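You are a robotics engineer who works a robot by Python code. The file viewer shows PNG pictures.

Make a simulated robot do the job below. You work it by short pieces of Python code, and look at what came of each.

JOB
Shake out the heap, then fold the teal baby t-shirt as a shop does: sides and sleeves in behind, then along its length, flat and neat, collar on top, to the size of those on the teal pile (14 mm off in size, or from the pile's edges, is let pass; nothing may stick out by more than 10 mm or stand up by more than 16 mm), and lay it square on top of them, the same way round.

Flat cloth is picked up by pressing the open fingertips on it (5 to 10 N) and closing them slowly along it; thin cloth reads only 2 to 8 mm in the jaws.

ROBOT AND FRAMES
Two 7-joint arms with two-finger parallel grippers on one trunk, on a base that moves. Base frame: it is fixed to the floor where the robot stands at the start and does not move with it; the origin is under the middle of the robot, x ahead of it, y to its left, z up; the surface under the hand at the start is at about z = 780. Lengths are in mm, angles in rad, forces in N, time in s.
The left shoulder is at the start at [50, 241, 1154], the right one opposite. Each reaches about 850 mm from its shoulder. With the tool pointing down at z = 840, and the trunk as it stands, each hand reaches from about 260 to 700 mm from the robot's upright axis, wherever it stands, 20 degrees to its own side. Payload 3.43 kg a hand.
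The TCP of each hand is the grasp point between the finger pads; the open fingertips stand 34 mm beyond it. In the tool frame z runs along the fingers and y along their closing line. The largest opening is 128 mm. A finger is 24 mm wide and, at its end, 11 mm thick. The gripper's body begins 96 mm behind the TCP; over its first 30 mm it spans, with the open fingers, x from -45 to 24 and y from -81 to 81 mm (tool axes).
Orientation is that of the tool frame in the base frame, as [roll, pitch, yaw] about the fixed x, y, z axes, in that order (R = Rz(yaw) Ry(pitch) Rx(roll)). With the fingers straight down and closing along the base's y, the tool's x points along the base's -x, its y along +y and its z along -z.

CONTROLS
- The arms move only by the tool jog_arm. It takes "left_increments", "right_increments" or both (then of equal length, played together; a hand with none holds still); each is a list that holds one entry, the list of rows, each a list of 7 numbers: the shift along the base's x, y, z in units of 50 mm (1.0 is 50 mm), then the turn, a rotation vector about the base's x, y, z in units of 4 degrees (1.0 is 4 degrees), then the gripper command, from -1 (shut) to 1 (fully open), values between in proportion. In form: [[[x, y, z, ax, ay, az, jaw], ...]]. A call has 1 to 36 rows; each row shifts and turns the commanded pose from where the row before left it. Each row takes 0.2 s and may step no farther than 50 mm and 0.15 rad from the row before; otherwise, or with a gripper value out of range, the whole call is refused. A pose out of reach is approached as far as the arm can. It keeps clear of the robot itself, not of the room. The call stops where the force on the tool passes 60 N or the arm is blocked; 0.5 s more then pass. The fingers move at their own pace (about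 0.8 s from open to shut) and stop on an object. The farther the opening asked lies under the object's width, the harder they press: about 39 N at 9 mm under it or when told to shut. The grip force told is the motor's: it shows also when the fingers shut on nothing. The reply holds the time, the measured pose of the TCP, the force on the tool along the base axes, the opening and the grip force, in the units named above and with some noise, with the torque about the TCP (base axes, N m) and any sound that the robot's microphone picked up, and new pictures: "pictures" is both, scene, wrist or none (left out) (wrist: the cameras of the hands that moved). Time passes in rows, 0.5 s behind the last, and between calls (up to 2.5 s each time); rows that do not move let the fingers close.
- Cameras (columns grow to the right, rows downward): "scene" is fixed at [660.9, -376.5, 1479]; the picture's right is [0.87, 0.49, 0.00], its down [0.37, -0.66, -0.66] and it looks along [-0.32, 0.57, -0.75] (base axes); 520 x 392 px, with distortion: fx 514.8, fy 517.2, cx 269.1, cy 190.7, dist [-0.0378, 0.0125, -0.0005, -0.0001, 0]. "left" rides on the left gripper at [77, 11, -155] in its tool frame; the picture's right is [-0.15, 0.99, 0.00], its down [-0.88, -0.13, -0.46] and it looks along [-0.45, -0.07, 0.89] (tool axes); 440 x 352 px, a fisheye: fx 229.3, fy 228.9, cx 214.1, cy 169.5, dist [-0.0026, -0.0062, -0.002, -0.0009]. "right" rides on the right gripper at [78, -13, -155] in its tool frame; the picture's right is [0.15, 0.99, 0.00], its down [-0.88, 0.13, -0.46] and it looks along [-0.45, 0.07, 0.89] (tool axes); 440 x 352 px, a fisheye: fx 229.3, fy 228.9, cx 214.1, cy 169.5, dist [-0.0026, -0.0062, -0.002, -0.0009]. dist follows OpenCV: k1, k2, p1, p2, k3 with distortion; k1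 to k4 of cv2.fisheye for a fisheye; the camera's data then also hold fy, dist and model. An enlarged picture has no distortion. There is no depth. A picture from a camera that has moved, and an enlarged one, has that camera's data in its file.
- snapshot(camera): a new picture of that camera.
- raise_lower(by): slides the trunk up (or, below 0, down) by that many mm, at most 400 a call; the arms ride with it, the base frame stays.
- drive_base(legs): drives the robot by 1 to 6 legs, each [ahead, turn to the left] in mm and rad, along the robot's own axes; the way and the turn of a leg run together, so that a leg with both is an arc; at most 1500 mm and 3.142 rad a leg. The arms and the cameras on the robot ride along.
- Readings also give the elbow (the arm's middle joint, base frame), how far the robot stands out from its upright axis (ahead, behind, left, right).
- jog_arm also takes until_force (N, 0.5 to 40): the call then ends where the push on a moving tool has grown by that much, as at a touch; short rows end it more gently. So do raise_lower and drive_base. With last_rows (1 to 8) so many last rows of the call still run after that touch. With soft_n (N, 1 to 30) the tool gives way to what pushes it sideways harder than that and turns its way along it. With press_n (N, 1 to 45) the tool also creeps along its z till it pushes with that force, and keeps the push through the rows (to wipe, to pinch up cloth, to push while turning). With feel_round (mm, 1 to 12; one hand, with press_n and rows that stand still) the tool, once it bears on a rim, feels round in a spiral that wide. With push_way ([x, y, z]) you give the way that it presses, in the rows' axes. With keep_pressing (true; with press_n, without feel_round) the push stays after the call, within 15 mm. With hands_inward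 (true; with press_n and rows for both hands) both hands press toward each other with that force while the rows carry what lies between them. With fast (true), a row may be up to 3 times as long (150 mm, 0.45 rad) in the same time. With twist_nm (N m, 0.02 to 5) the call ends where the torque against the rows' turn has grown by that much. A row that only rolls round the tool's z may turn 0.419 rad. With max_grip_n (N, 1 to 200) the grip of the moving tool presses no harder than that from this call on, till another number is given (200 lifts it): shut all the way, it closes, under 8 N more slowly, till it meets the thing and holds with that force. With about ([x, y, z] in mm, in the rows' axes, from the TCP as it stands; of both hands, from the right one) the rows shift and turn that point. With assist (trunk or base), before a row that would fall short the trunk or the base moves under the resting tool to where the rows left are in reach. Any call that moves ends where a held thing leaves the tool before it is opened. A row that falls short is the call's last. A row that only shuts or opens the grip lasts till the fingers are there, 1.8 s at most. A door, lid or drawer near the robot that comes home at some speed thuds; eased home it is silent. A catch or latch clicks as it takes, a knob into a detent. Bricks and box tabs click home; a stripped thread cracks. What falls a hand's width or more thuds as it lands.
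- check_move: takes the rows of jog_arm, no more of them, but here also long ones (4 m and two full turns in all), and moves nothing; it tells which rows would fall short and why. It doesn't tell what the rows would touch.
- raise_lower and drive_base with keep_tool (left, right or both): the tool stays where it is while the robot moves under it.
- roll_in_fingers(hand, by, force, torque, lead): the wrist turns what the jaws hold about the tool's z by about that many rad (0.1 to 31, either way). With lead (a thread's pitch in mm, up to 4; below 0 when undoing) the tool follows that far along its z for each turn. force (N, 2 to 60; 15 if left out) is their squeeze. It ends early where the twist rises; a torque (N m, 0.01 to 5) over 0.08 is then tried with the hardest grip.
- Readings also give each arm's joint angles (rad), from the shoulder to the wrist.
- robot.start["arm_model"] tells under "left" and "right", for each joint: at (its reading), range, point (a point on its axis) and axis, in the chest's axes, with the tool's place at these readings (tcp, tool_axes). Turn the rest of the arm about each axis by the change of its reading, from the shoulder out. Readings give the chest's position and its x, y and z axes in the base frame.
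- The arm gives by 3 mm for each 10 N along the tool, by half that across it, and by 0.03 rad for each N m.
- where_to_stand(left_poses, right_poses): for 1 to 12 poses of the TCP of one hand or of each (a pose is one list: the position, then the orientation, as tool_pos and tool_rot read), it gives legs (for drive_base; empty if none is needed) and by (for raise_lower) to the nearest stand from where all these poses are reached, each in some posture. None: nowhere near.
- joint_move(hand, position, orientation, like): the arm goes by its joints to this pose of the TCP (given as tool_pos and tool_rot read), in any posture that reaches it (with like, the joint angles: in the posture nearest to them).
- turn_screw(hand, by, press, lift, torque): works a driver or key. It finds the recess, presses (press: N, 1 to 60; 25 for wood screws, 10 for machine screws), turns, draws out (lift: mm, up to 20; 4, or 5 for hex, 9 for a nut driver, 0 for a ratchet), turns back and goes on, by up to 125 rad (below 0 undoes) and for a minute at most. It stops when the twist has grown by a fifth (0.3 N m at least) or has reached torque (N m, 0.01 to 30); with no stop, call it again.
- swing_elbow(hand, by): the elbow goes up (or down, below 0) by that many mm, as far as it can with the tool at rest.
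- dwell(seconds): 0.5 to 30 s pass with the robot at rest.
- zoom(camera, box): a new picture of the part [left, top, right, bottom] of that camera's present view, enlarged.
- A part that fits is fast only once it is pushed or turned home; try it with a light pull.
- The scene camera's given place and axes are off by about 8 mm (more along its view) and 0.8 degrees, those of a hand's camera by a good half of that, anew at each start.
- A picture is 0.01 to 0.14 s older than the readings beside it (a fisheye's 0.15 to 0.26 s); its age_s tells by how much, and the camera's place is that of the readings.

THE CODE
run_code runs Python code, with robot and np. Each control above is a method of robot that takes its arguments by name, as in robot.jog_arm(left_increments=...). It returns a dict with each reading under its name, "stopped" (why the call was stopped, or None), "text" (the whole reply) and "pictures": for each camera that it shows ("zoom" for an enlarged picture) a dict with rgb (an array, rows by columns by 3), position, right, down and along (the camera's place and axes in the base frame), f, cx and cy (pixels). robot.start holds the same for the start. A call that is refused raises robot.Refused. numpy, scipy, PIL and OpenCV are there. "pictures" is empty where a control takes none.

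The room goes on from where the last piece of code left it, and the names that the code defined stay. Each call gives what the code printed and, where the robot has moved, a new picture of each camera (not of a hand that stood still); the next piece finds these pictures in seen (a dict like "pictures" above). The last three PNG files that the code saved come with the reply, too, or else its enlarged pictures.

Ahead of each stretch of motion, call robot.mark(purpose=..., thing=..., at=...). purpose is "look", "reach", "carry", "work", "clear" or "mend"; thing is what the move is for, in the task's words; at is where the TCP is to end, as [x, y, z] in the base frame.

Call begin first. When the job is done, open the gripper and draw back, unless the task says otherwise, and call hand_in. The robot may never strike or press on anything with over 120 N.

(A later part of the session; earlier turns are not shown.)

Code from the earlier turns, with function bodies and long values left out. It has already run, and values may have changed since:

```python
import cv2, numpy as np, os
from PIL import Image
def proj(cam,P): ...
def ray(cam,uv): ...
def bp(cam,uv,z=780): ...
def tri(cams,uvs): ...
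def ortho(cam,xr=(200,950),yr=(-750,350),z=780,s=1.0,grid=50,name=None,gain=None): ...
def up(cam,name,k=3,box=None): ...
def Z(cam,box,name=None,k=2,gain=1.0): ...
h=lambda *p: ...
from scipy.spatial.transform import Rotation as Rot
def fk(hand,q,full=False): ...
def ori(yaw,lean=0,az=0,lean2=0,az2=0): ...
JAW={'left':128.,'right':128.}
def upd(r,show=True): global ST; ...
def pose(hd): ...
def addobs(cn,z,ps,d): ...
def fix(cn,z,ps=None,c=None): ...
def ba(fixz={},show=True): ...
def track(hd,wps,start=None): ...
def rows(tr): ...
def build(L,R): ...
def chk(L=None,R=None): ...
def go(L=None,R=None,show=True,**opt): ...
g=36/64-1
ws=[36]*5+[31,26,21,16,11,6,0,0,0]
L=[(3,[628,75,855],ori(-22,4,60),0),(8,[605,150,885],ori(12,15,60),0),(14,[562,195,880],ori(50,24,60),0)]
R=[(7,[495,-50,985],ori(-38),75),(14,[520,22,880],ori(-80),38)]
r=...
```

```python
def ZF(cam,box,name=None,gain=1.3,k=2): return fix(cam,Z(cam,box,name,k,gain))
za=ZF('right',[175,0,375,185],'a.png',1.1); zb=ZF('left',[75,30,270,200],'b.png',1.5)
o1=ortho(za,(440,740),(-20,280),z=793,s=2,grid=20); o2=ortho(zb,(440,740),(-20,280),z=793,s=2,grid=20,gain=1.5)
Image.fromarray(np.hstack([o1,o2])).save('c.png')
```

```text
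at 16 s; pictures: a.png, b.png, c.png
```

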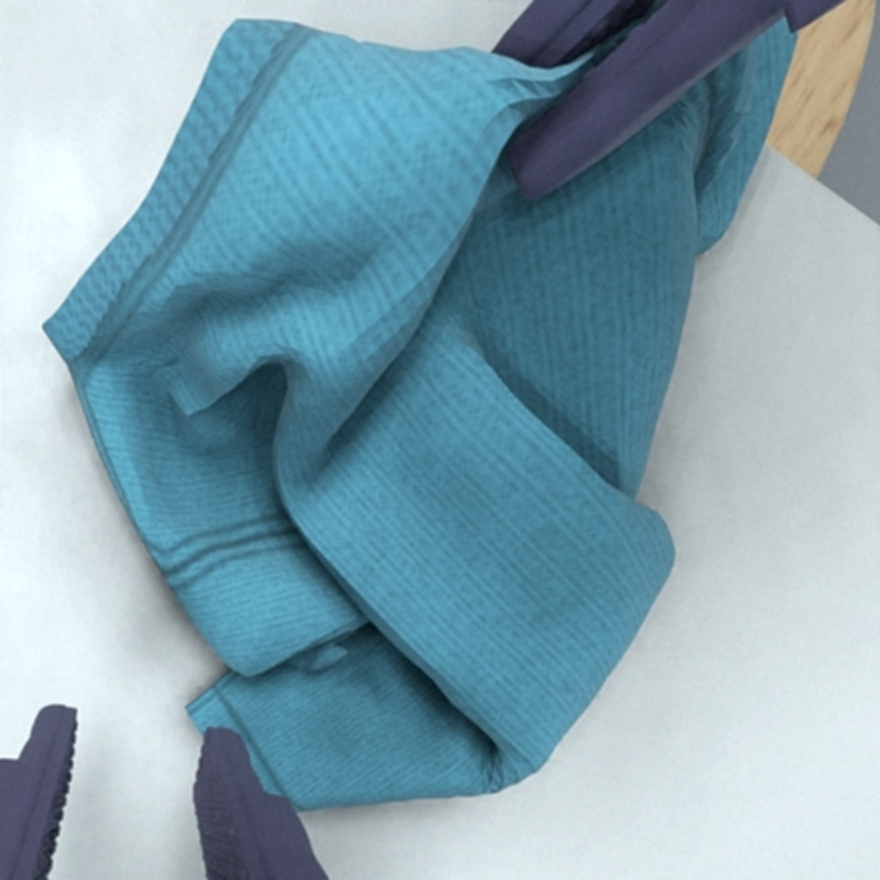

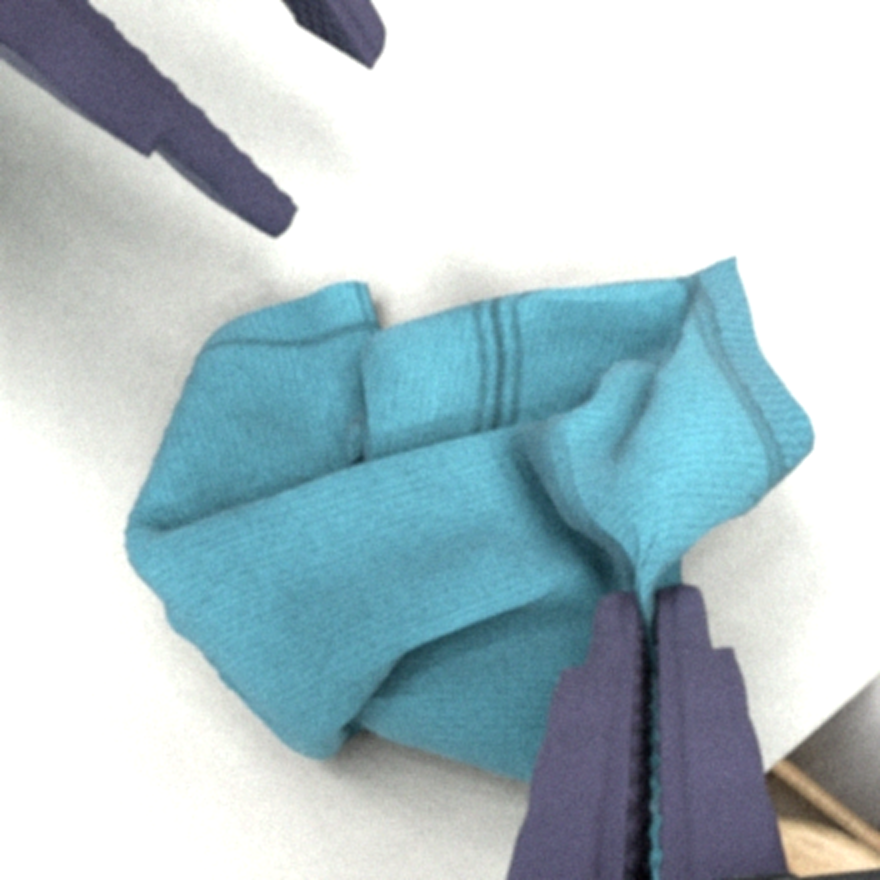

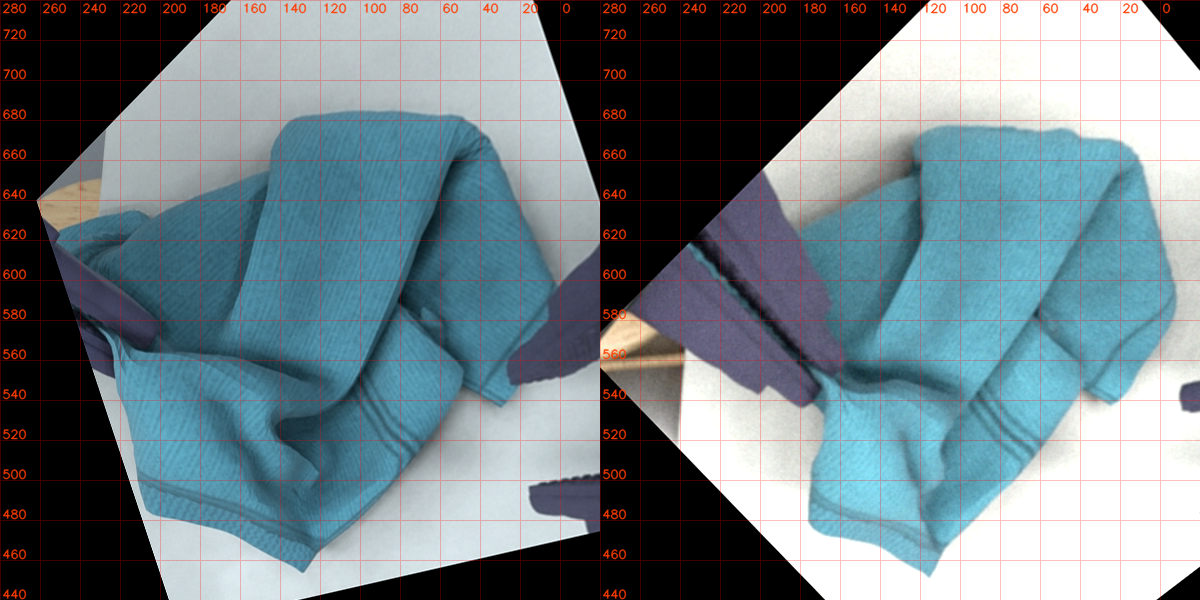

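```python
print(tri([za,zb],[h(42,326),h(736,257)]), tri([za,zb],[h(168,573),h(497,299)]), tri([za,zb],[h(186,709),h(366,284)]))
R=[(4,[518,65,858],ori(-58),38),(7,[513,83,828],ori(-45),38)]
chk(None,R)
```

```text
(array([458.8, 124.9, 818.3]), [np.float64(0.8712848958156083), np.float64(0.8712848958156781)]) (array([513. ,  75.3, 813.4]), [np.float64(0.9811579436004286), np.float64(0.9811579436005925)]) (array([536.9,  30.3, 800. ]), [np.float64(1.055957024087741), np.float64(1.055957024087819)])
right_increments 7 max step 16.0 max turn 0.127
every row is in reach
at 16 s; pictures: scene
```

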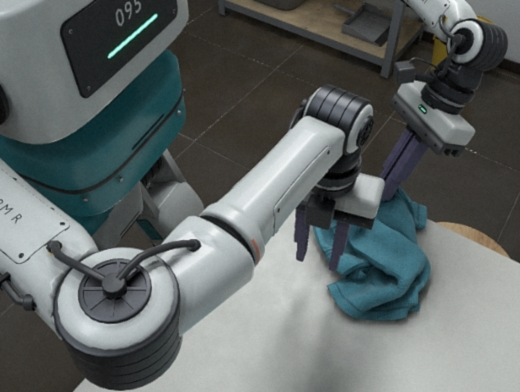

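```python
R=[(4,[518,66,877],ori(-55),37),(6,[516,81,862],ori(-45),37),(10,[516,81,822],ori(-45),37)]
robot.mark(purpose='reach',thing='near shoulder of the teal baby t-shirt',at=[516,81,817])
r=go(None,R)
za=ZF('right',[140,60,300,220],'a.png',1.1); zb=ZF('left',[90,30,270,200],'b.png',1.5)
```

```text
t 18.4 stopped: None
  left [562.1 196.4 875.9] [-175.8  -24.1 -131.1] F [-2.9, 0.1, 0.5] w 3.7 g 37.1 q [1.421, 0.705, -1.541, 1.459, -1.251, 1.44, -1.639]
  right [515.5  81.7 821.9] [179.9   0.1 135.1] F [0.5, 1.0, -1.8] w 37.6 g 0.0 q [1.414, 0.079, -1.688, 1.497, -1.723, 1.433, -0.841]
at 19 s; pictures: scene, right, a.png, b.png
```

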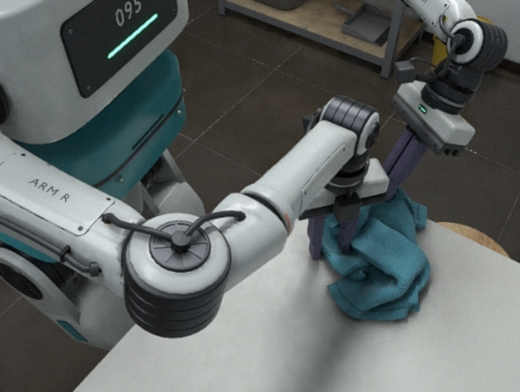

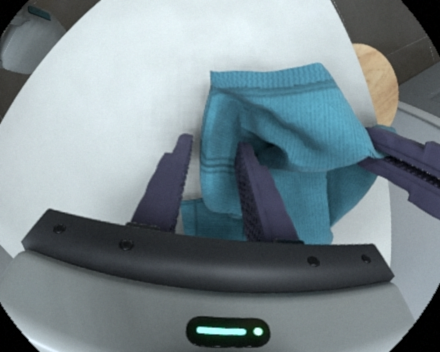

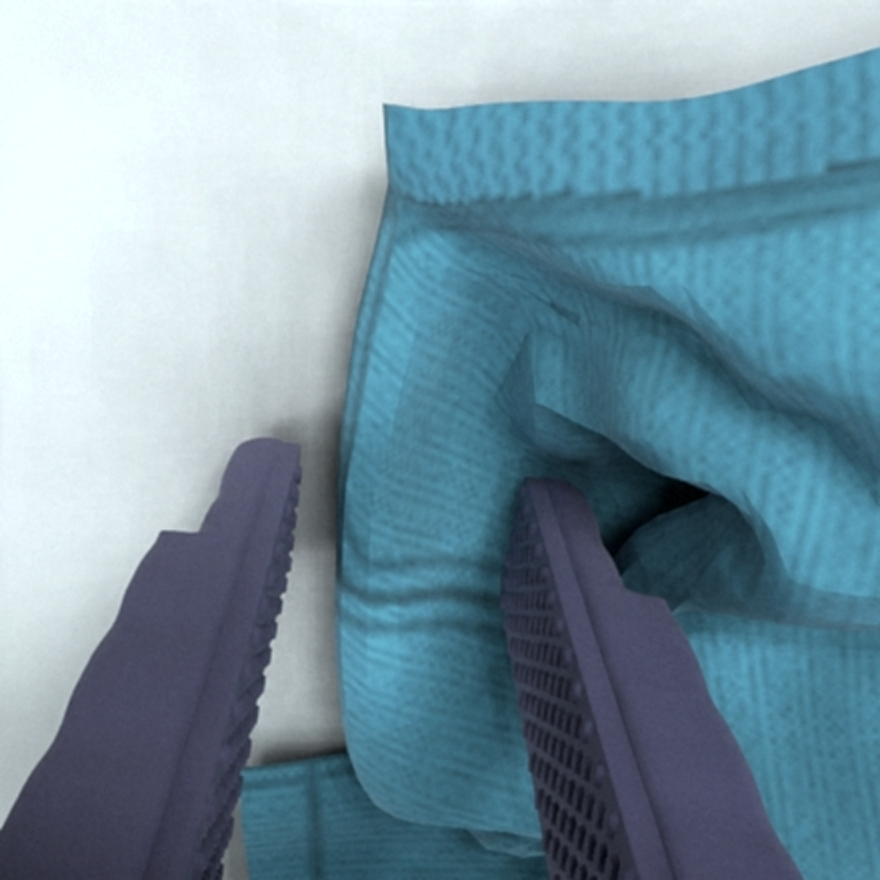

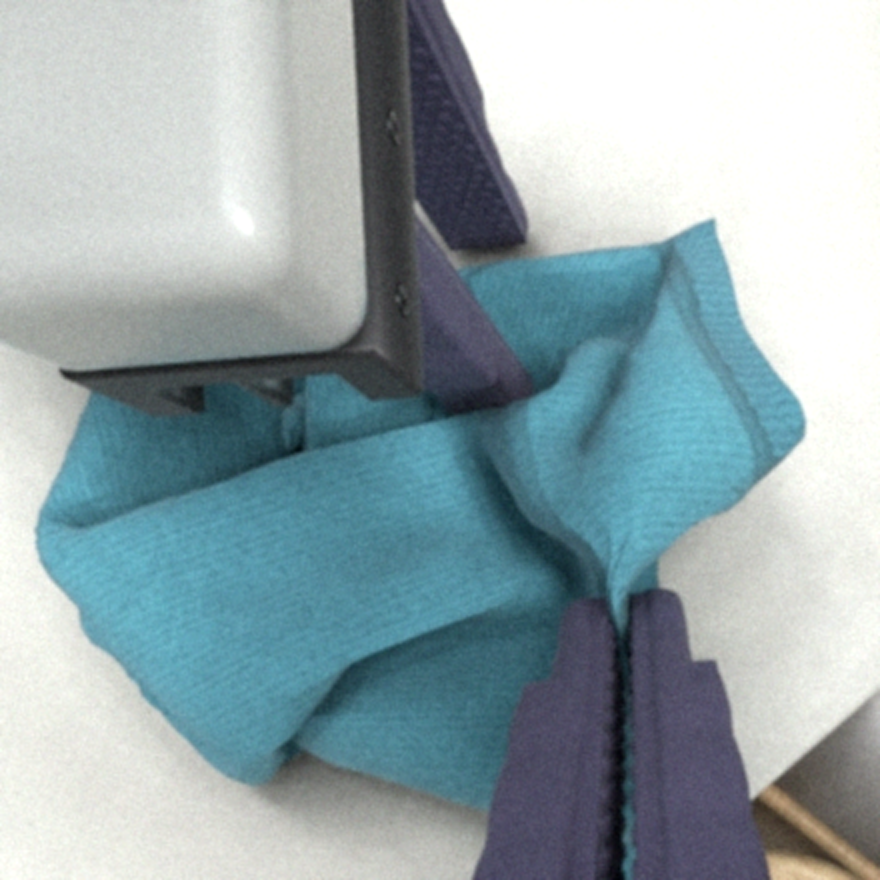

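```python
R=[(6,[524,89.5,820.5],None,0),(8,None,None,0)]
r=go(None,R)
za=ZF('right',[140,60,300,220],'a.png',1.1); zb=ZF('left',[90,30,270,200],'b.png',1.5)
```

```text
t 20.9 stopped: None
  left [562.1 196.4 875.9] [-175.8  -24.1 -131.1] F [-3.0, 0.0, 1.0] w 3.7 g 37.4 q [1.421, 0.705, -1.541, 1.459, -1.251, 1.44, -1.639]
  right [523.5  89.3 821. ] [-180.     0.1  135.1] F [-0.1, 0.2, -1.9] w 2.4 g 38.6 q [1.41, 0.049, -1.684, 1.436, -1.716, 1.433, -0.874]
at 21 s; pictures: scene, right, a.png, b.png
```

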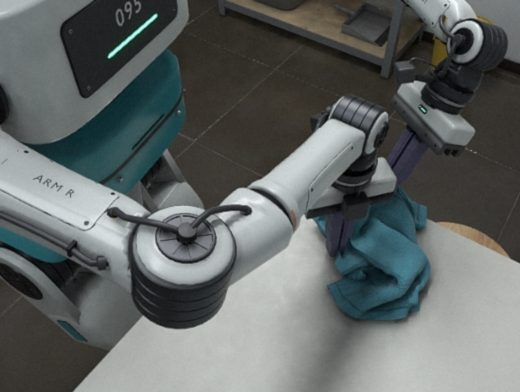

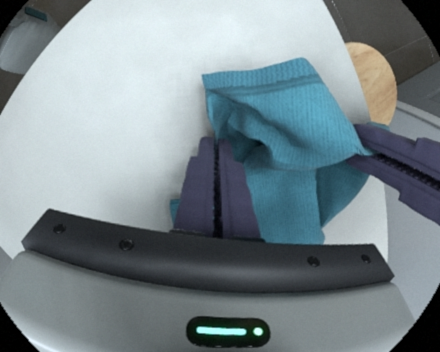

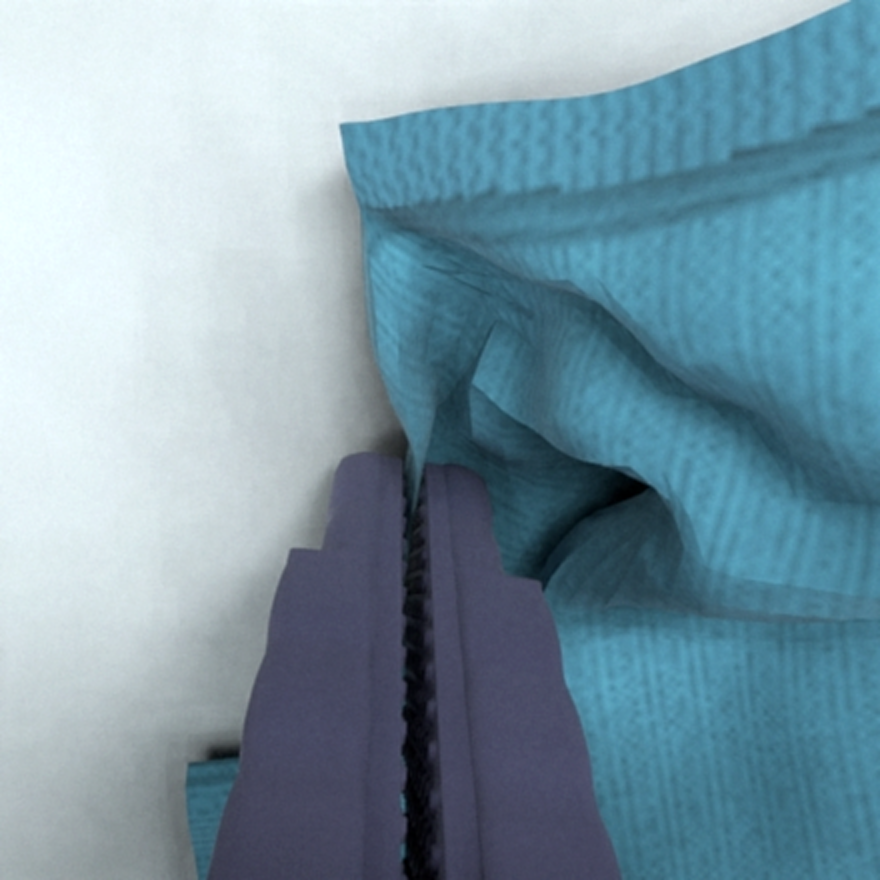

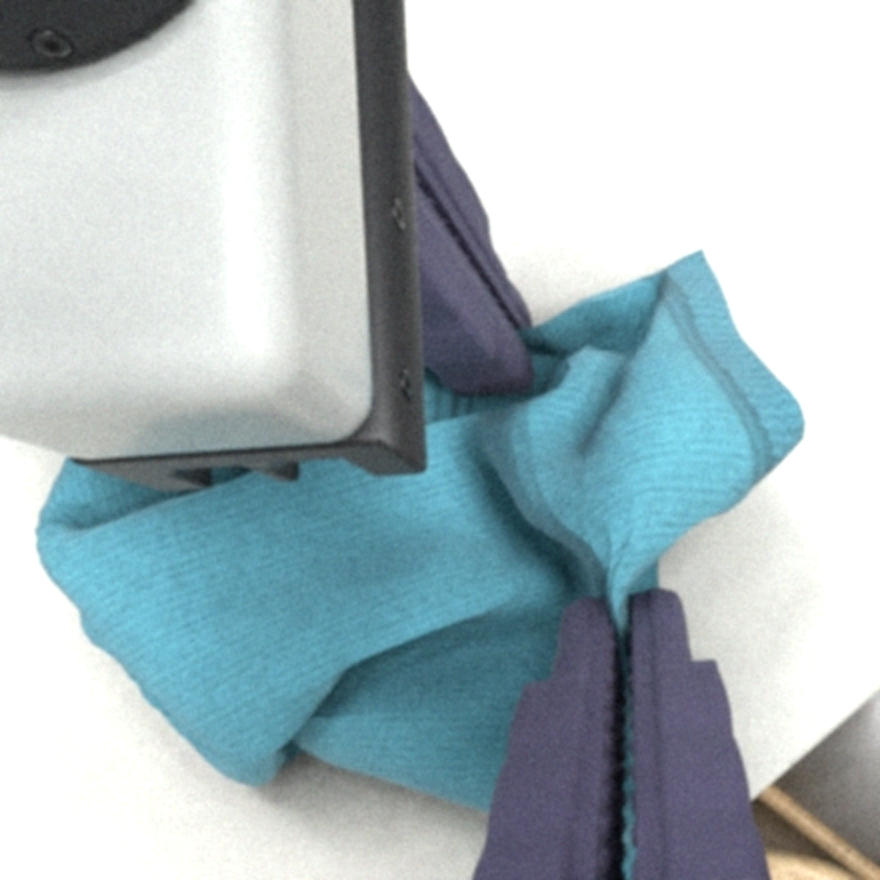

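```python
def tcp(tip,R): return np.array(tip,float)-34*R[:,2]
def tipof(hd): p,R=pose(hd); return p+34*R[:,2]
def pair(c,sep,az=4.6,lean=20,pitch=0,dyaw=0):
    """c: middle between the fingertips; az: way the shirt's hem points; pitch>0: fingers point that way"""
    a=np.radians(az); v=np.array([-np.sin(a),np.cos(a),0]); c=np.array(c,float)
    RL=ori(az+90-dyaw,lean,az+90,pitch,az+180); RR=ori(az-90+dyaw,lean,az-90,pitch,az+180)
    return (tcp(c+v*sep/2,RL),RL),(tcp(c-v*sep/2,RR),RR)
def pw(lst,jaw=0):
    L=[];R=[]
    for k,pr in lst: L.append((k,pr[0][0],pr[0][1],jaw)); R.append((k,pr[1][0],pr[1][1],jaw))
    return L,R
print(tipof('left'),tipof('right'))
L,R=pw([(5,pair([545,115,890],150,-8,15,0,25)),(10,pair([580,65,1030],180,2,20,0,6)),(16,pair([620,35,1160],192,4.6,20))])
if chk(L,R):
    robot.mark(purpose='work',thing='shake out the teal baby t-shirt',at=L[-1][1].tolist())
    r=go(L,R)
```

```text
[554.9 184.3 845. ] [523.6  89.3 787. ]
left_increments 16 max step 33.4 max turn 0.132
right_increments 16 max step 35.5 max turn 0.153
every row is in reach
Traceback (most recent call last):
  File "code23", line 17, in <module>
    r=go(L,R)
  File "code15", line 38, in go
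    kw=build(L,R); r=robot.jog_arm(**kw,**opt)
                     ~~~~~~~~~~~~~^^^^^^^^^^^^
Refused: row 3 steps farther than a row can; nothing moved
at 21 s; pictures: scene
```

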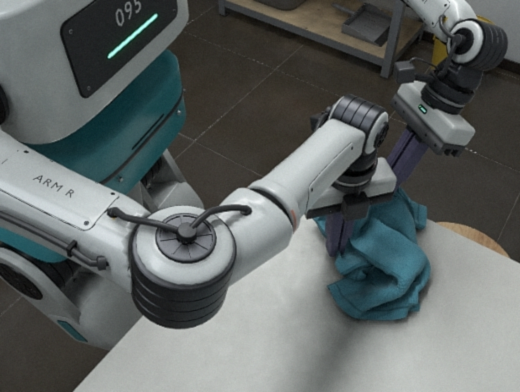

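```python
L,R=pw([(6,pair([545,115,890],150,-8,15,0,25)),(11,pair([580,65,1030],180,2,20,0,6)),(17,pair([620,35,1160],192,4.6,20))])
if chk(L,R):
    robot.mark(purpose='work',thing='shake out the teal baby t-shirt',at=L[-1][1].tolist())
    r=go(L,R)
```

```text
left_increments 17 max step 33.9 max turn 0.133
right_increments 17 max step 36.1 max turn 0.128
every row is in reach
t 24.8 stopped: None
  left [ 610.8  141.  1192.5] [179.8 -20.1 -85.3] F [-2.5, -3.0, 0.1] w 3.7 g 37.3 q [1.998, 0.429, -1.412, 1.124, -1.087, 1.777, -0.702]
  right [ 628.8  -71.1 1192.6] [179.6 -20.2  95. ] F [0.2, 6.0, -3.8] w 2.4 g 38.8 q [1.923, 0.452, -1.267, 1.133, -1.192, 1.852, -0.71]
at 25 s; pictures: scene, right, left
```

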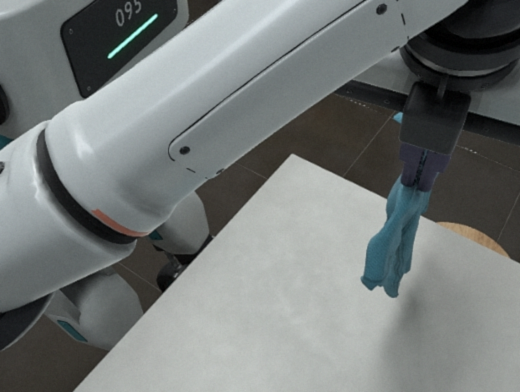

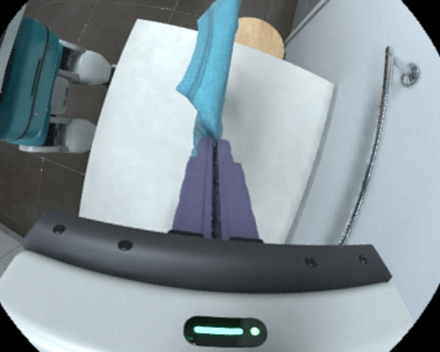

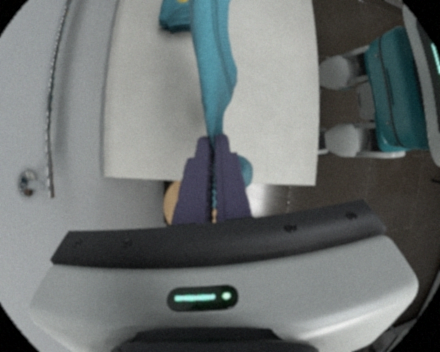

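```python
za=ZF('scene',[320,100,480,310],'a.png',1.4)
o1=ortho(fix('right',seen['right']),(280,1050),(-420,320),s=.8); o2=ortho(fix('left',seen['left']),(280,1050),(-420,320),s=.8)
Image.fromarray(np.hstack([o1,o2])).save('b.png')
zb=ZF('right',[120,0,300,180],'c.png',1.0)
```

```text
at 26 s; pictures: a.png, b.png, c.png
```

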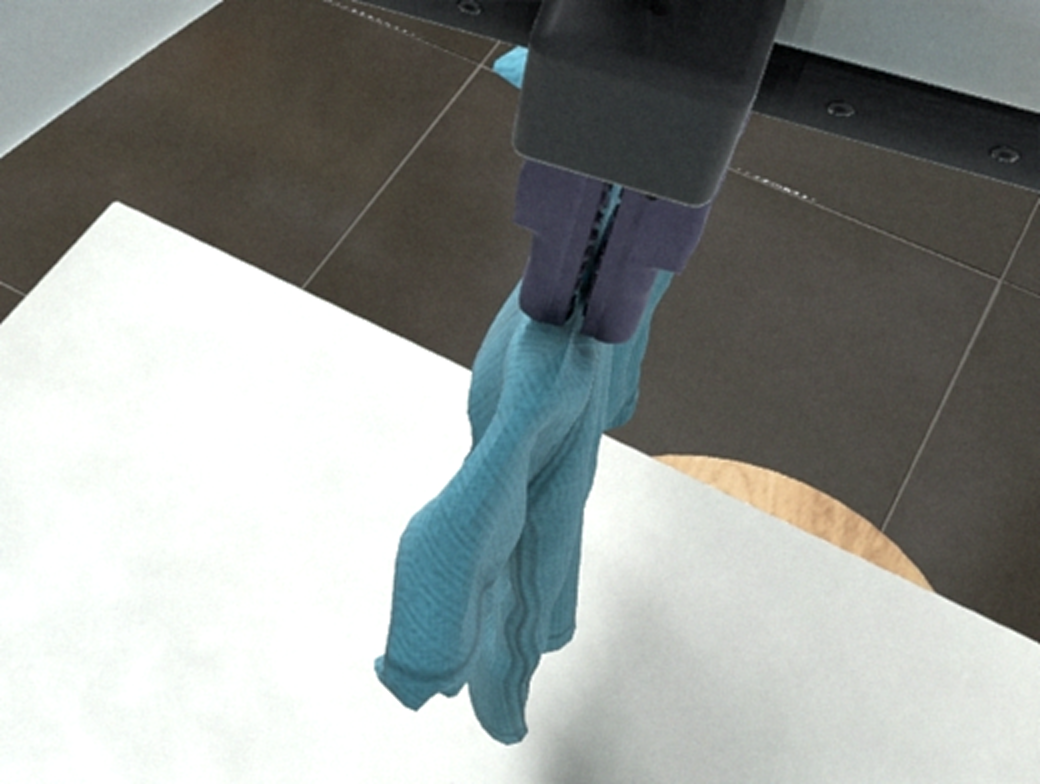

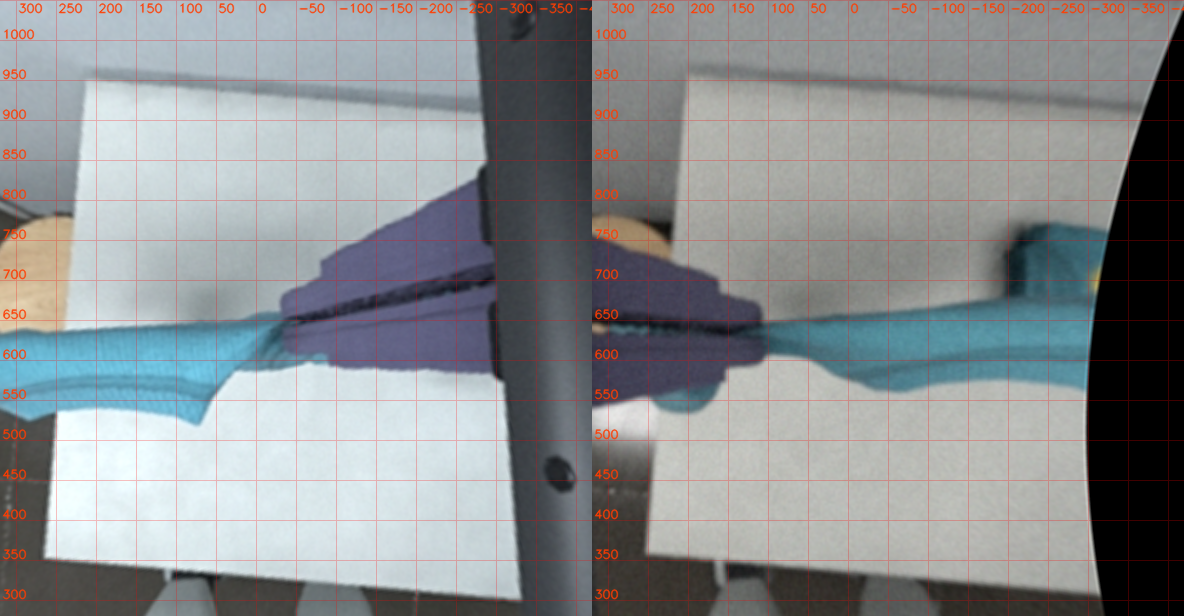

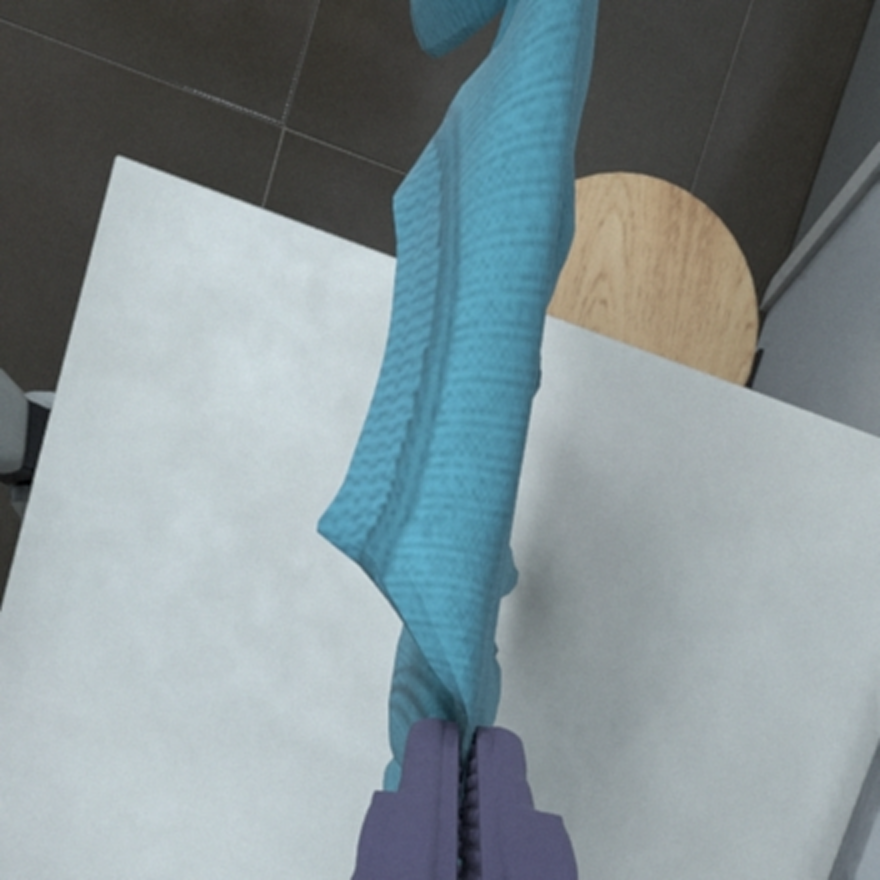

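```python
def both(dl,dr=None): return [[[d[0]/50,d[1]/50,d[2]/50,0,0,0,-1] for d in dl]]
seq=[(30,0,55),(0,0,0),(-45,0,-70),(0,0,0),(45,0,70),(0,0,0),(-30,0,-55),(0,0,0),(0,0,0)]
Ls=[(d[0],d[1]-(2 if i==0 else 0),d[2]) for i,d in enumerate(seq)]; Rs=[(d[0],d[1]+(2 if i==0 else 0),d[2]) for i,d in enumerate(seq)]
print(robot.check_move(left_increments=both(Ls),right_increments=both(Rs))['text'])
robot.mark(purpose='work',thing='shake out the teal baby t-shirt',at=[611,139,1192])
r=upd(robot.jog_arm(left_increments=both(Ls),right_increments=both(Rs),fast=True))
za=ZF('scene',[320,130,470,310],'a.png',1.4)
zb=ZF('left',[130,60,310,240],'b.png',1.4)
```

```text
every row is in reach
t 28.5 stopped: None
  left [ 611.   139.7 1191.9] [179.9 -20.  -85.4] F [-1.8, -1.3, 2.1] w 3.7 g 37.0 q [2.002, 0.429, -1.422, 1.127, -1.084, 1.77, -0.702]
  right [ 629.   -69.6 1191.3] [179.8 -20.1  94.7] F [2.1, 5.1, -2.8] w 2.4 g 39.4 q [1.943, 0.456, -1.316, 1.134, -1.161, 1.827, -0.714]
at 30 s; pictures: scene, a.png, b.png
```

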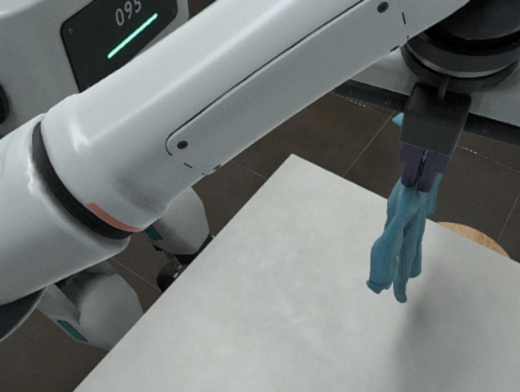

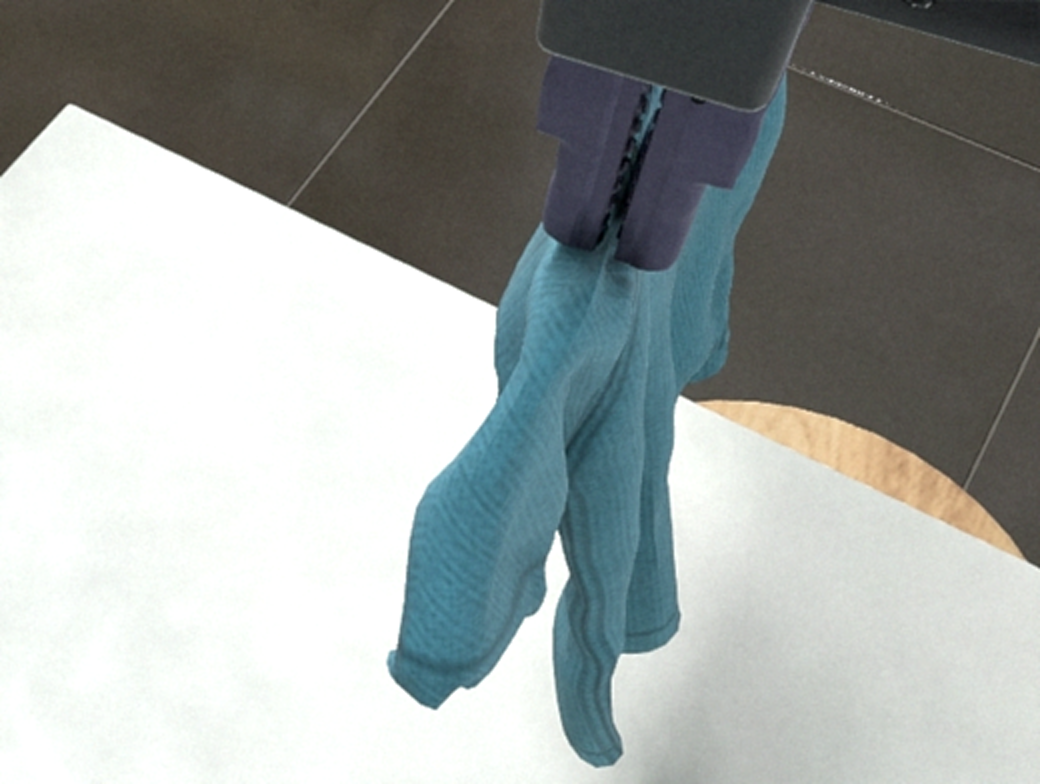

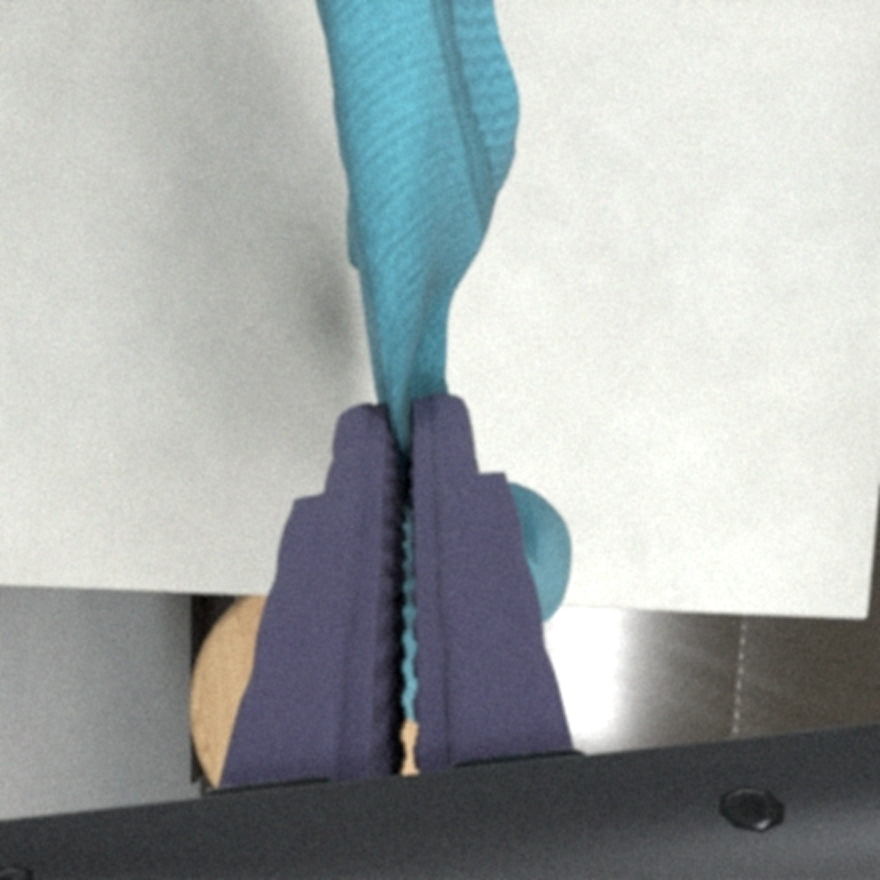

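```python
def cl(x,z): return [x,5+(x-420)*np.tan(np.radians(4.6)),z]
L,R=pw([(6,pair(cl(775,1135),189,4.6,20,25)),(10,pair(cl(745,1055),189,4.6,20,28)),(15,pair(cl(635,945),189,4.6,18,28,5)),
        (20,pair(cl(520,850),189,4.6,15,24,10)),(25,pair(cl(428,800),189,4.6,12,12,13))])
if chk(L,R):
    robot.mark(purpose='work',thing='lay the teal baby t-shirt flat, face down',at=L[-1][1].tolist())
    r=go(L,R)
```

```text
left_increments 25 max step 34.7 max turn 0.103
right_increments 25 max step 34.4 max turn 0.102
every row is in reach
t 36.3 stopped: None
  left [414.1 106.7 832.3] [-165.2   -8.6 -100.5] F [-2.0, -2.3, 0.9] w 3.7 g 38.0 q [1.491, 0.665, -1.901, 2.382, -2.161, 1.206, 0.028]
  right [430.2 -95.6 832.9] [165.4  -8.9 110. ] F [1.6, 4.2, -1.8] w 2.4 g 38.6 q [1.353, 0.897, -1.77, 2.438, -2.162, 1.232, -0.194]
at 36 s; pictures: scene, right, left
```

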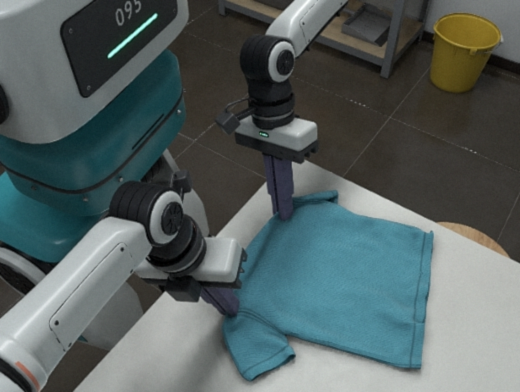

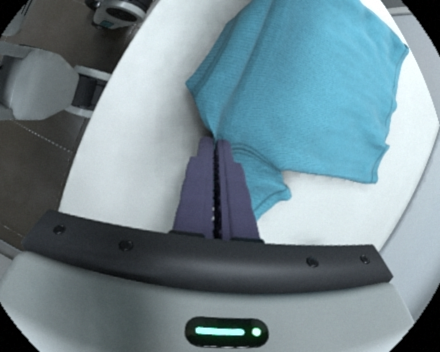

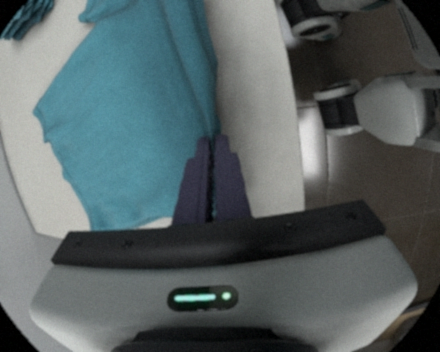

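```python
za=ZF('scene',[205,175,445,390],'a.png',1.3)
ortho(za,(330,780),(-220,270),z=783,s=2,grid=20,name='b.png',gain=1.3)
```

```text
at 36 s; pictures: a.png, b.png
```

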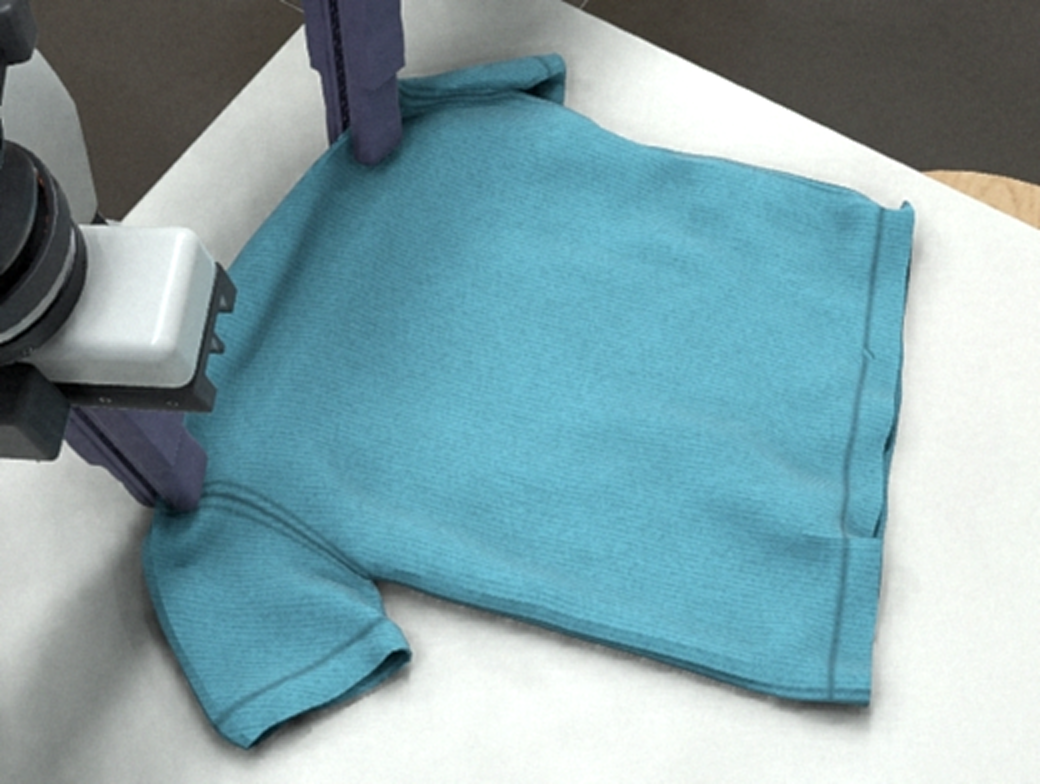

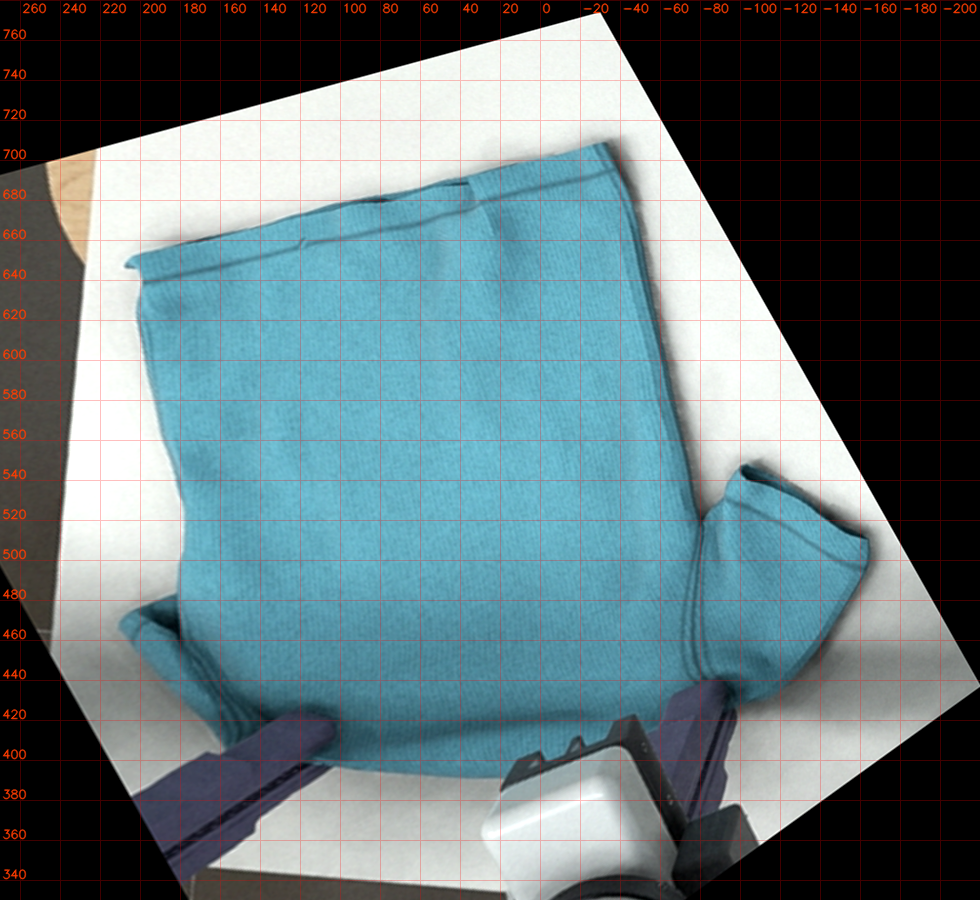

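```python
za=ZF('scene',[275,175,365,235],'a.png',1.4)
zb=ZF('left',[110,110,310,270],'b.png',1.6)
zc=ZF('right',[200,0,360,100],'c.png',1.1)
```

```text
at 36 s; pictures: a.png, b.png, c.png
```

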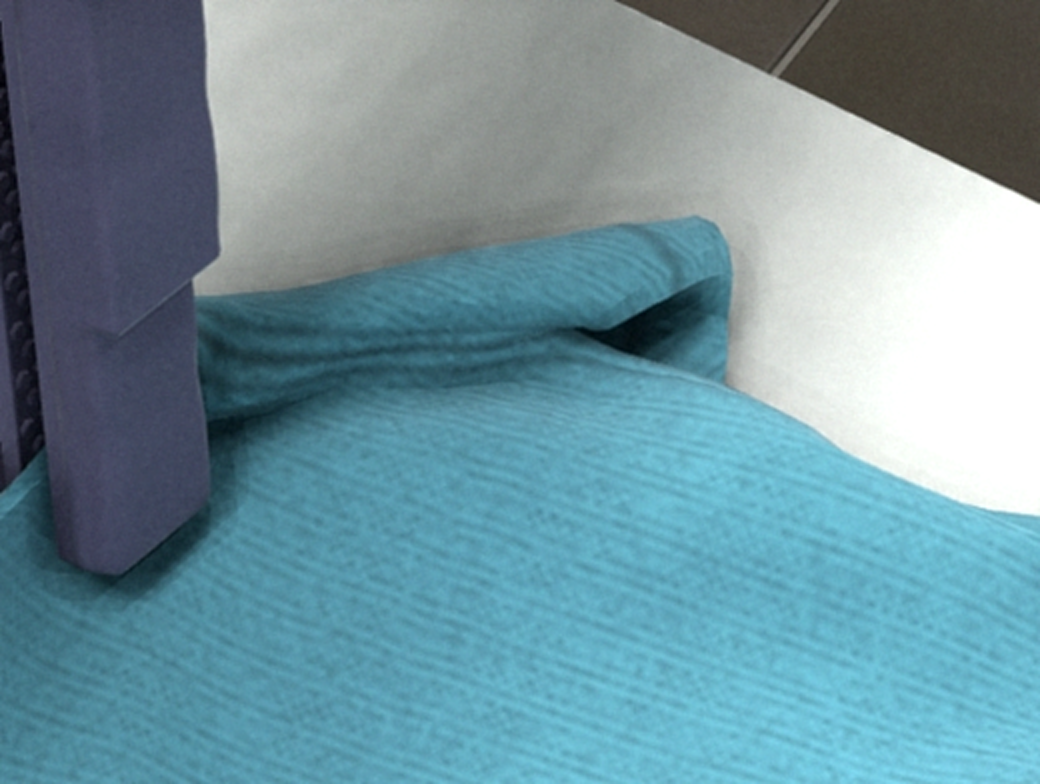

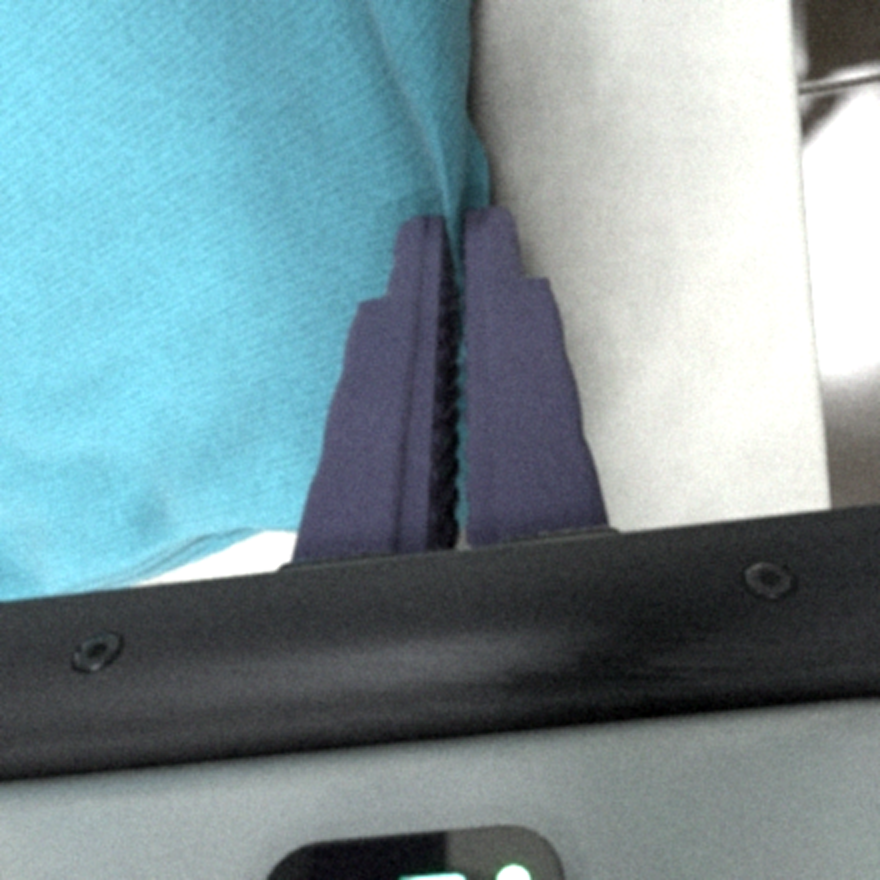

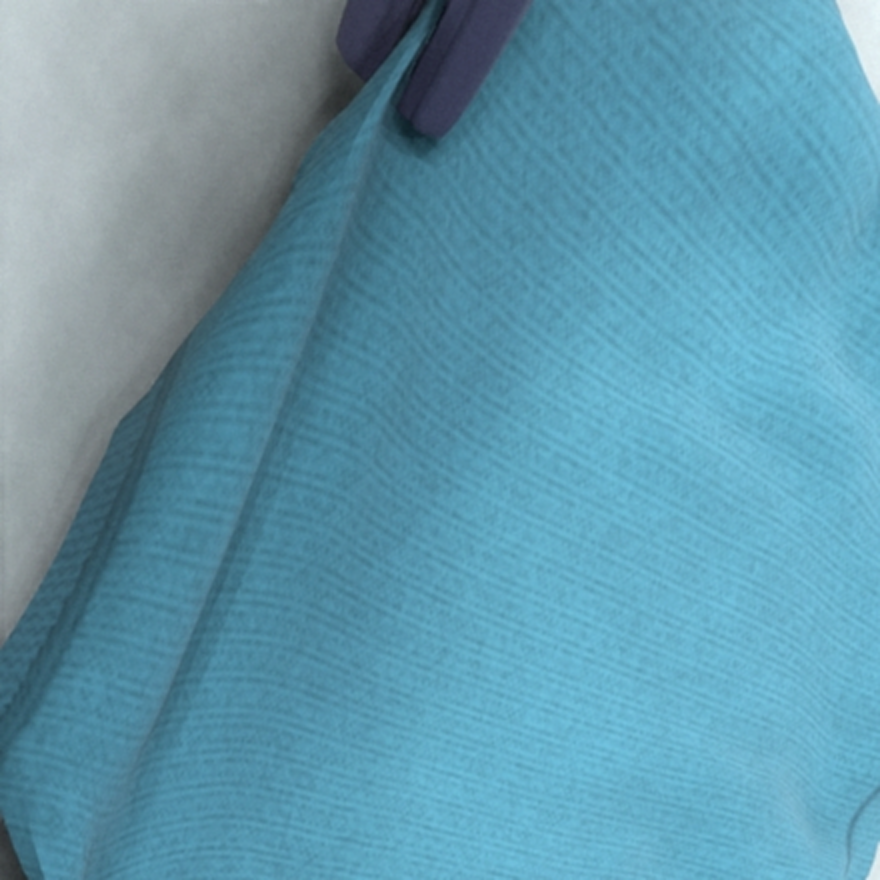

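```python
def W(k,tip,R,j=None): return (k,tcp(tip,R),R,j)
RL0=pose('left')[1]; RR0=pose('right')[1]
rz=lambda a: Rot.from_euler('z',a,degrees=True).as_matrix()
L=[W(4,[455,88,868],ori(80,10,95,25,185),0),W(9,[440,70,822],ori(78,10,90,22,180),0),W(13,[430,55,795],ori(76,12,89,14,179),0)]
R=[W(4,[440,-89,802],RR0,0),W(9,[430,-117,796],rz(-4)@RR0,0),W(13,[426,-133,794],rz(-6)@RR0,0)]
if chk(L,R):
    robot.mark(purpose='mend',thing='tucked left sleeve of the teal baby t-shirt',at=L[-1][1].tolist())
    r=go(L,R)
    za=ZF('scene',[190,185,430,392],'a.png',1.3)
    ortho(za,(330,780),(-240,250),z=783,s=2,grid=20,name='b.png',gain=1.3)
```

```text
left_increments 13 max step 24.9 max turn 0.08
right_increments 13 max step 7.7 max turn 0.018
every row is in reach
t 39.2 stopped: None
  left [422.   61.7 828.6] [-163.4   -8.  -106.6] F [-3.2, -2.8, 0.2] w 3.7 g 37.3 q [1.475, 0.501, -1.883, 2.297, -2.169, 1.211, 0.005]
  right [ 419.6 -140.3  825.3] [165.5  -8.7 104. ] F [0.7, 5.0, -1.2] w 2.4 g 39.1 q [1.333, 1.072, -1.817, 2.513, -2.234, 1.204, -0.166]
at 39 s; pictures: scene, right, left, a.png, b.png
```

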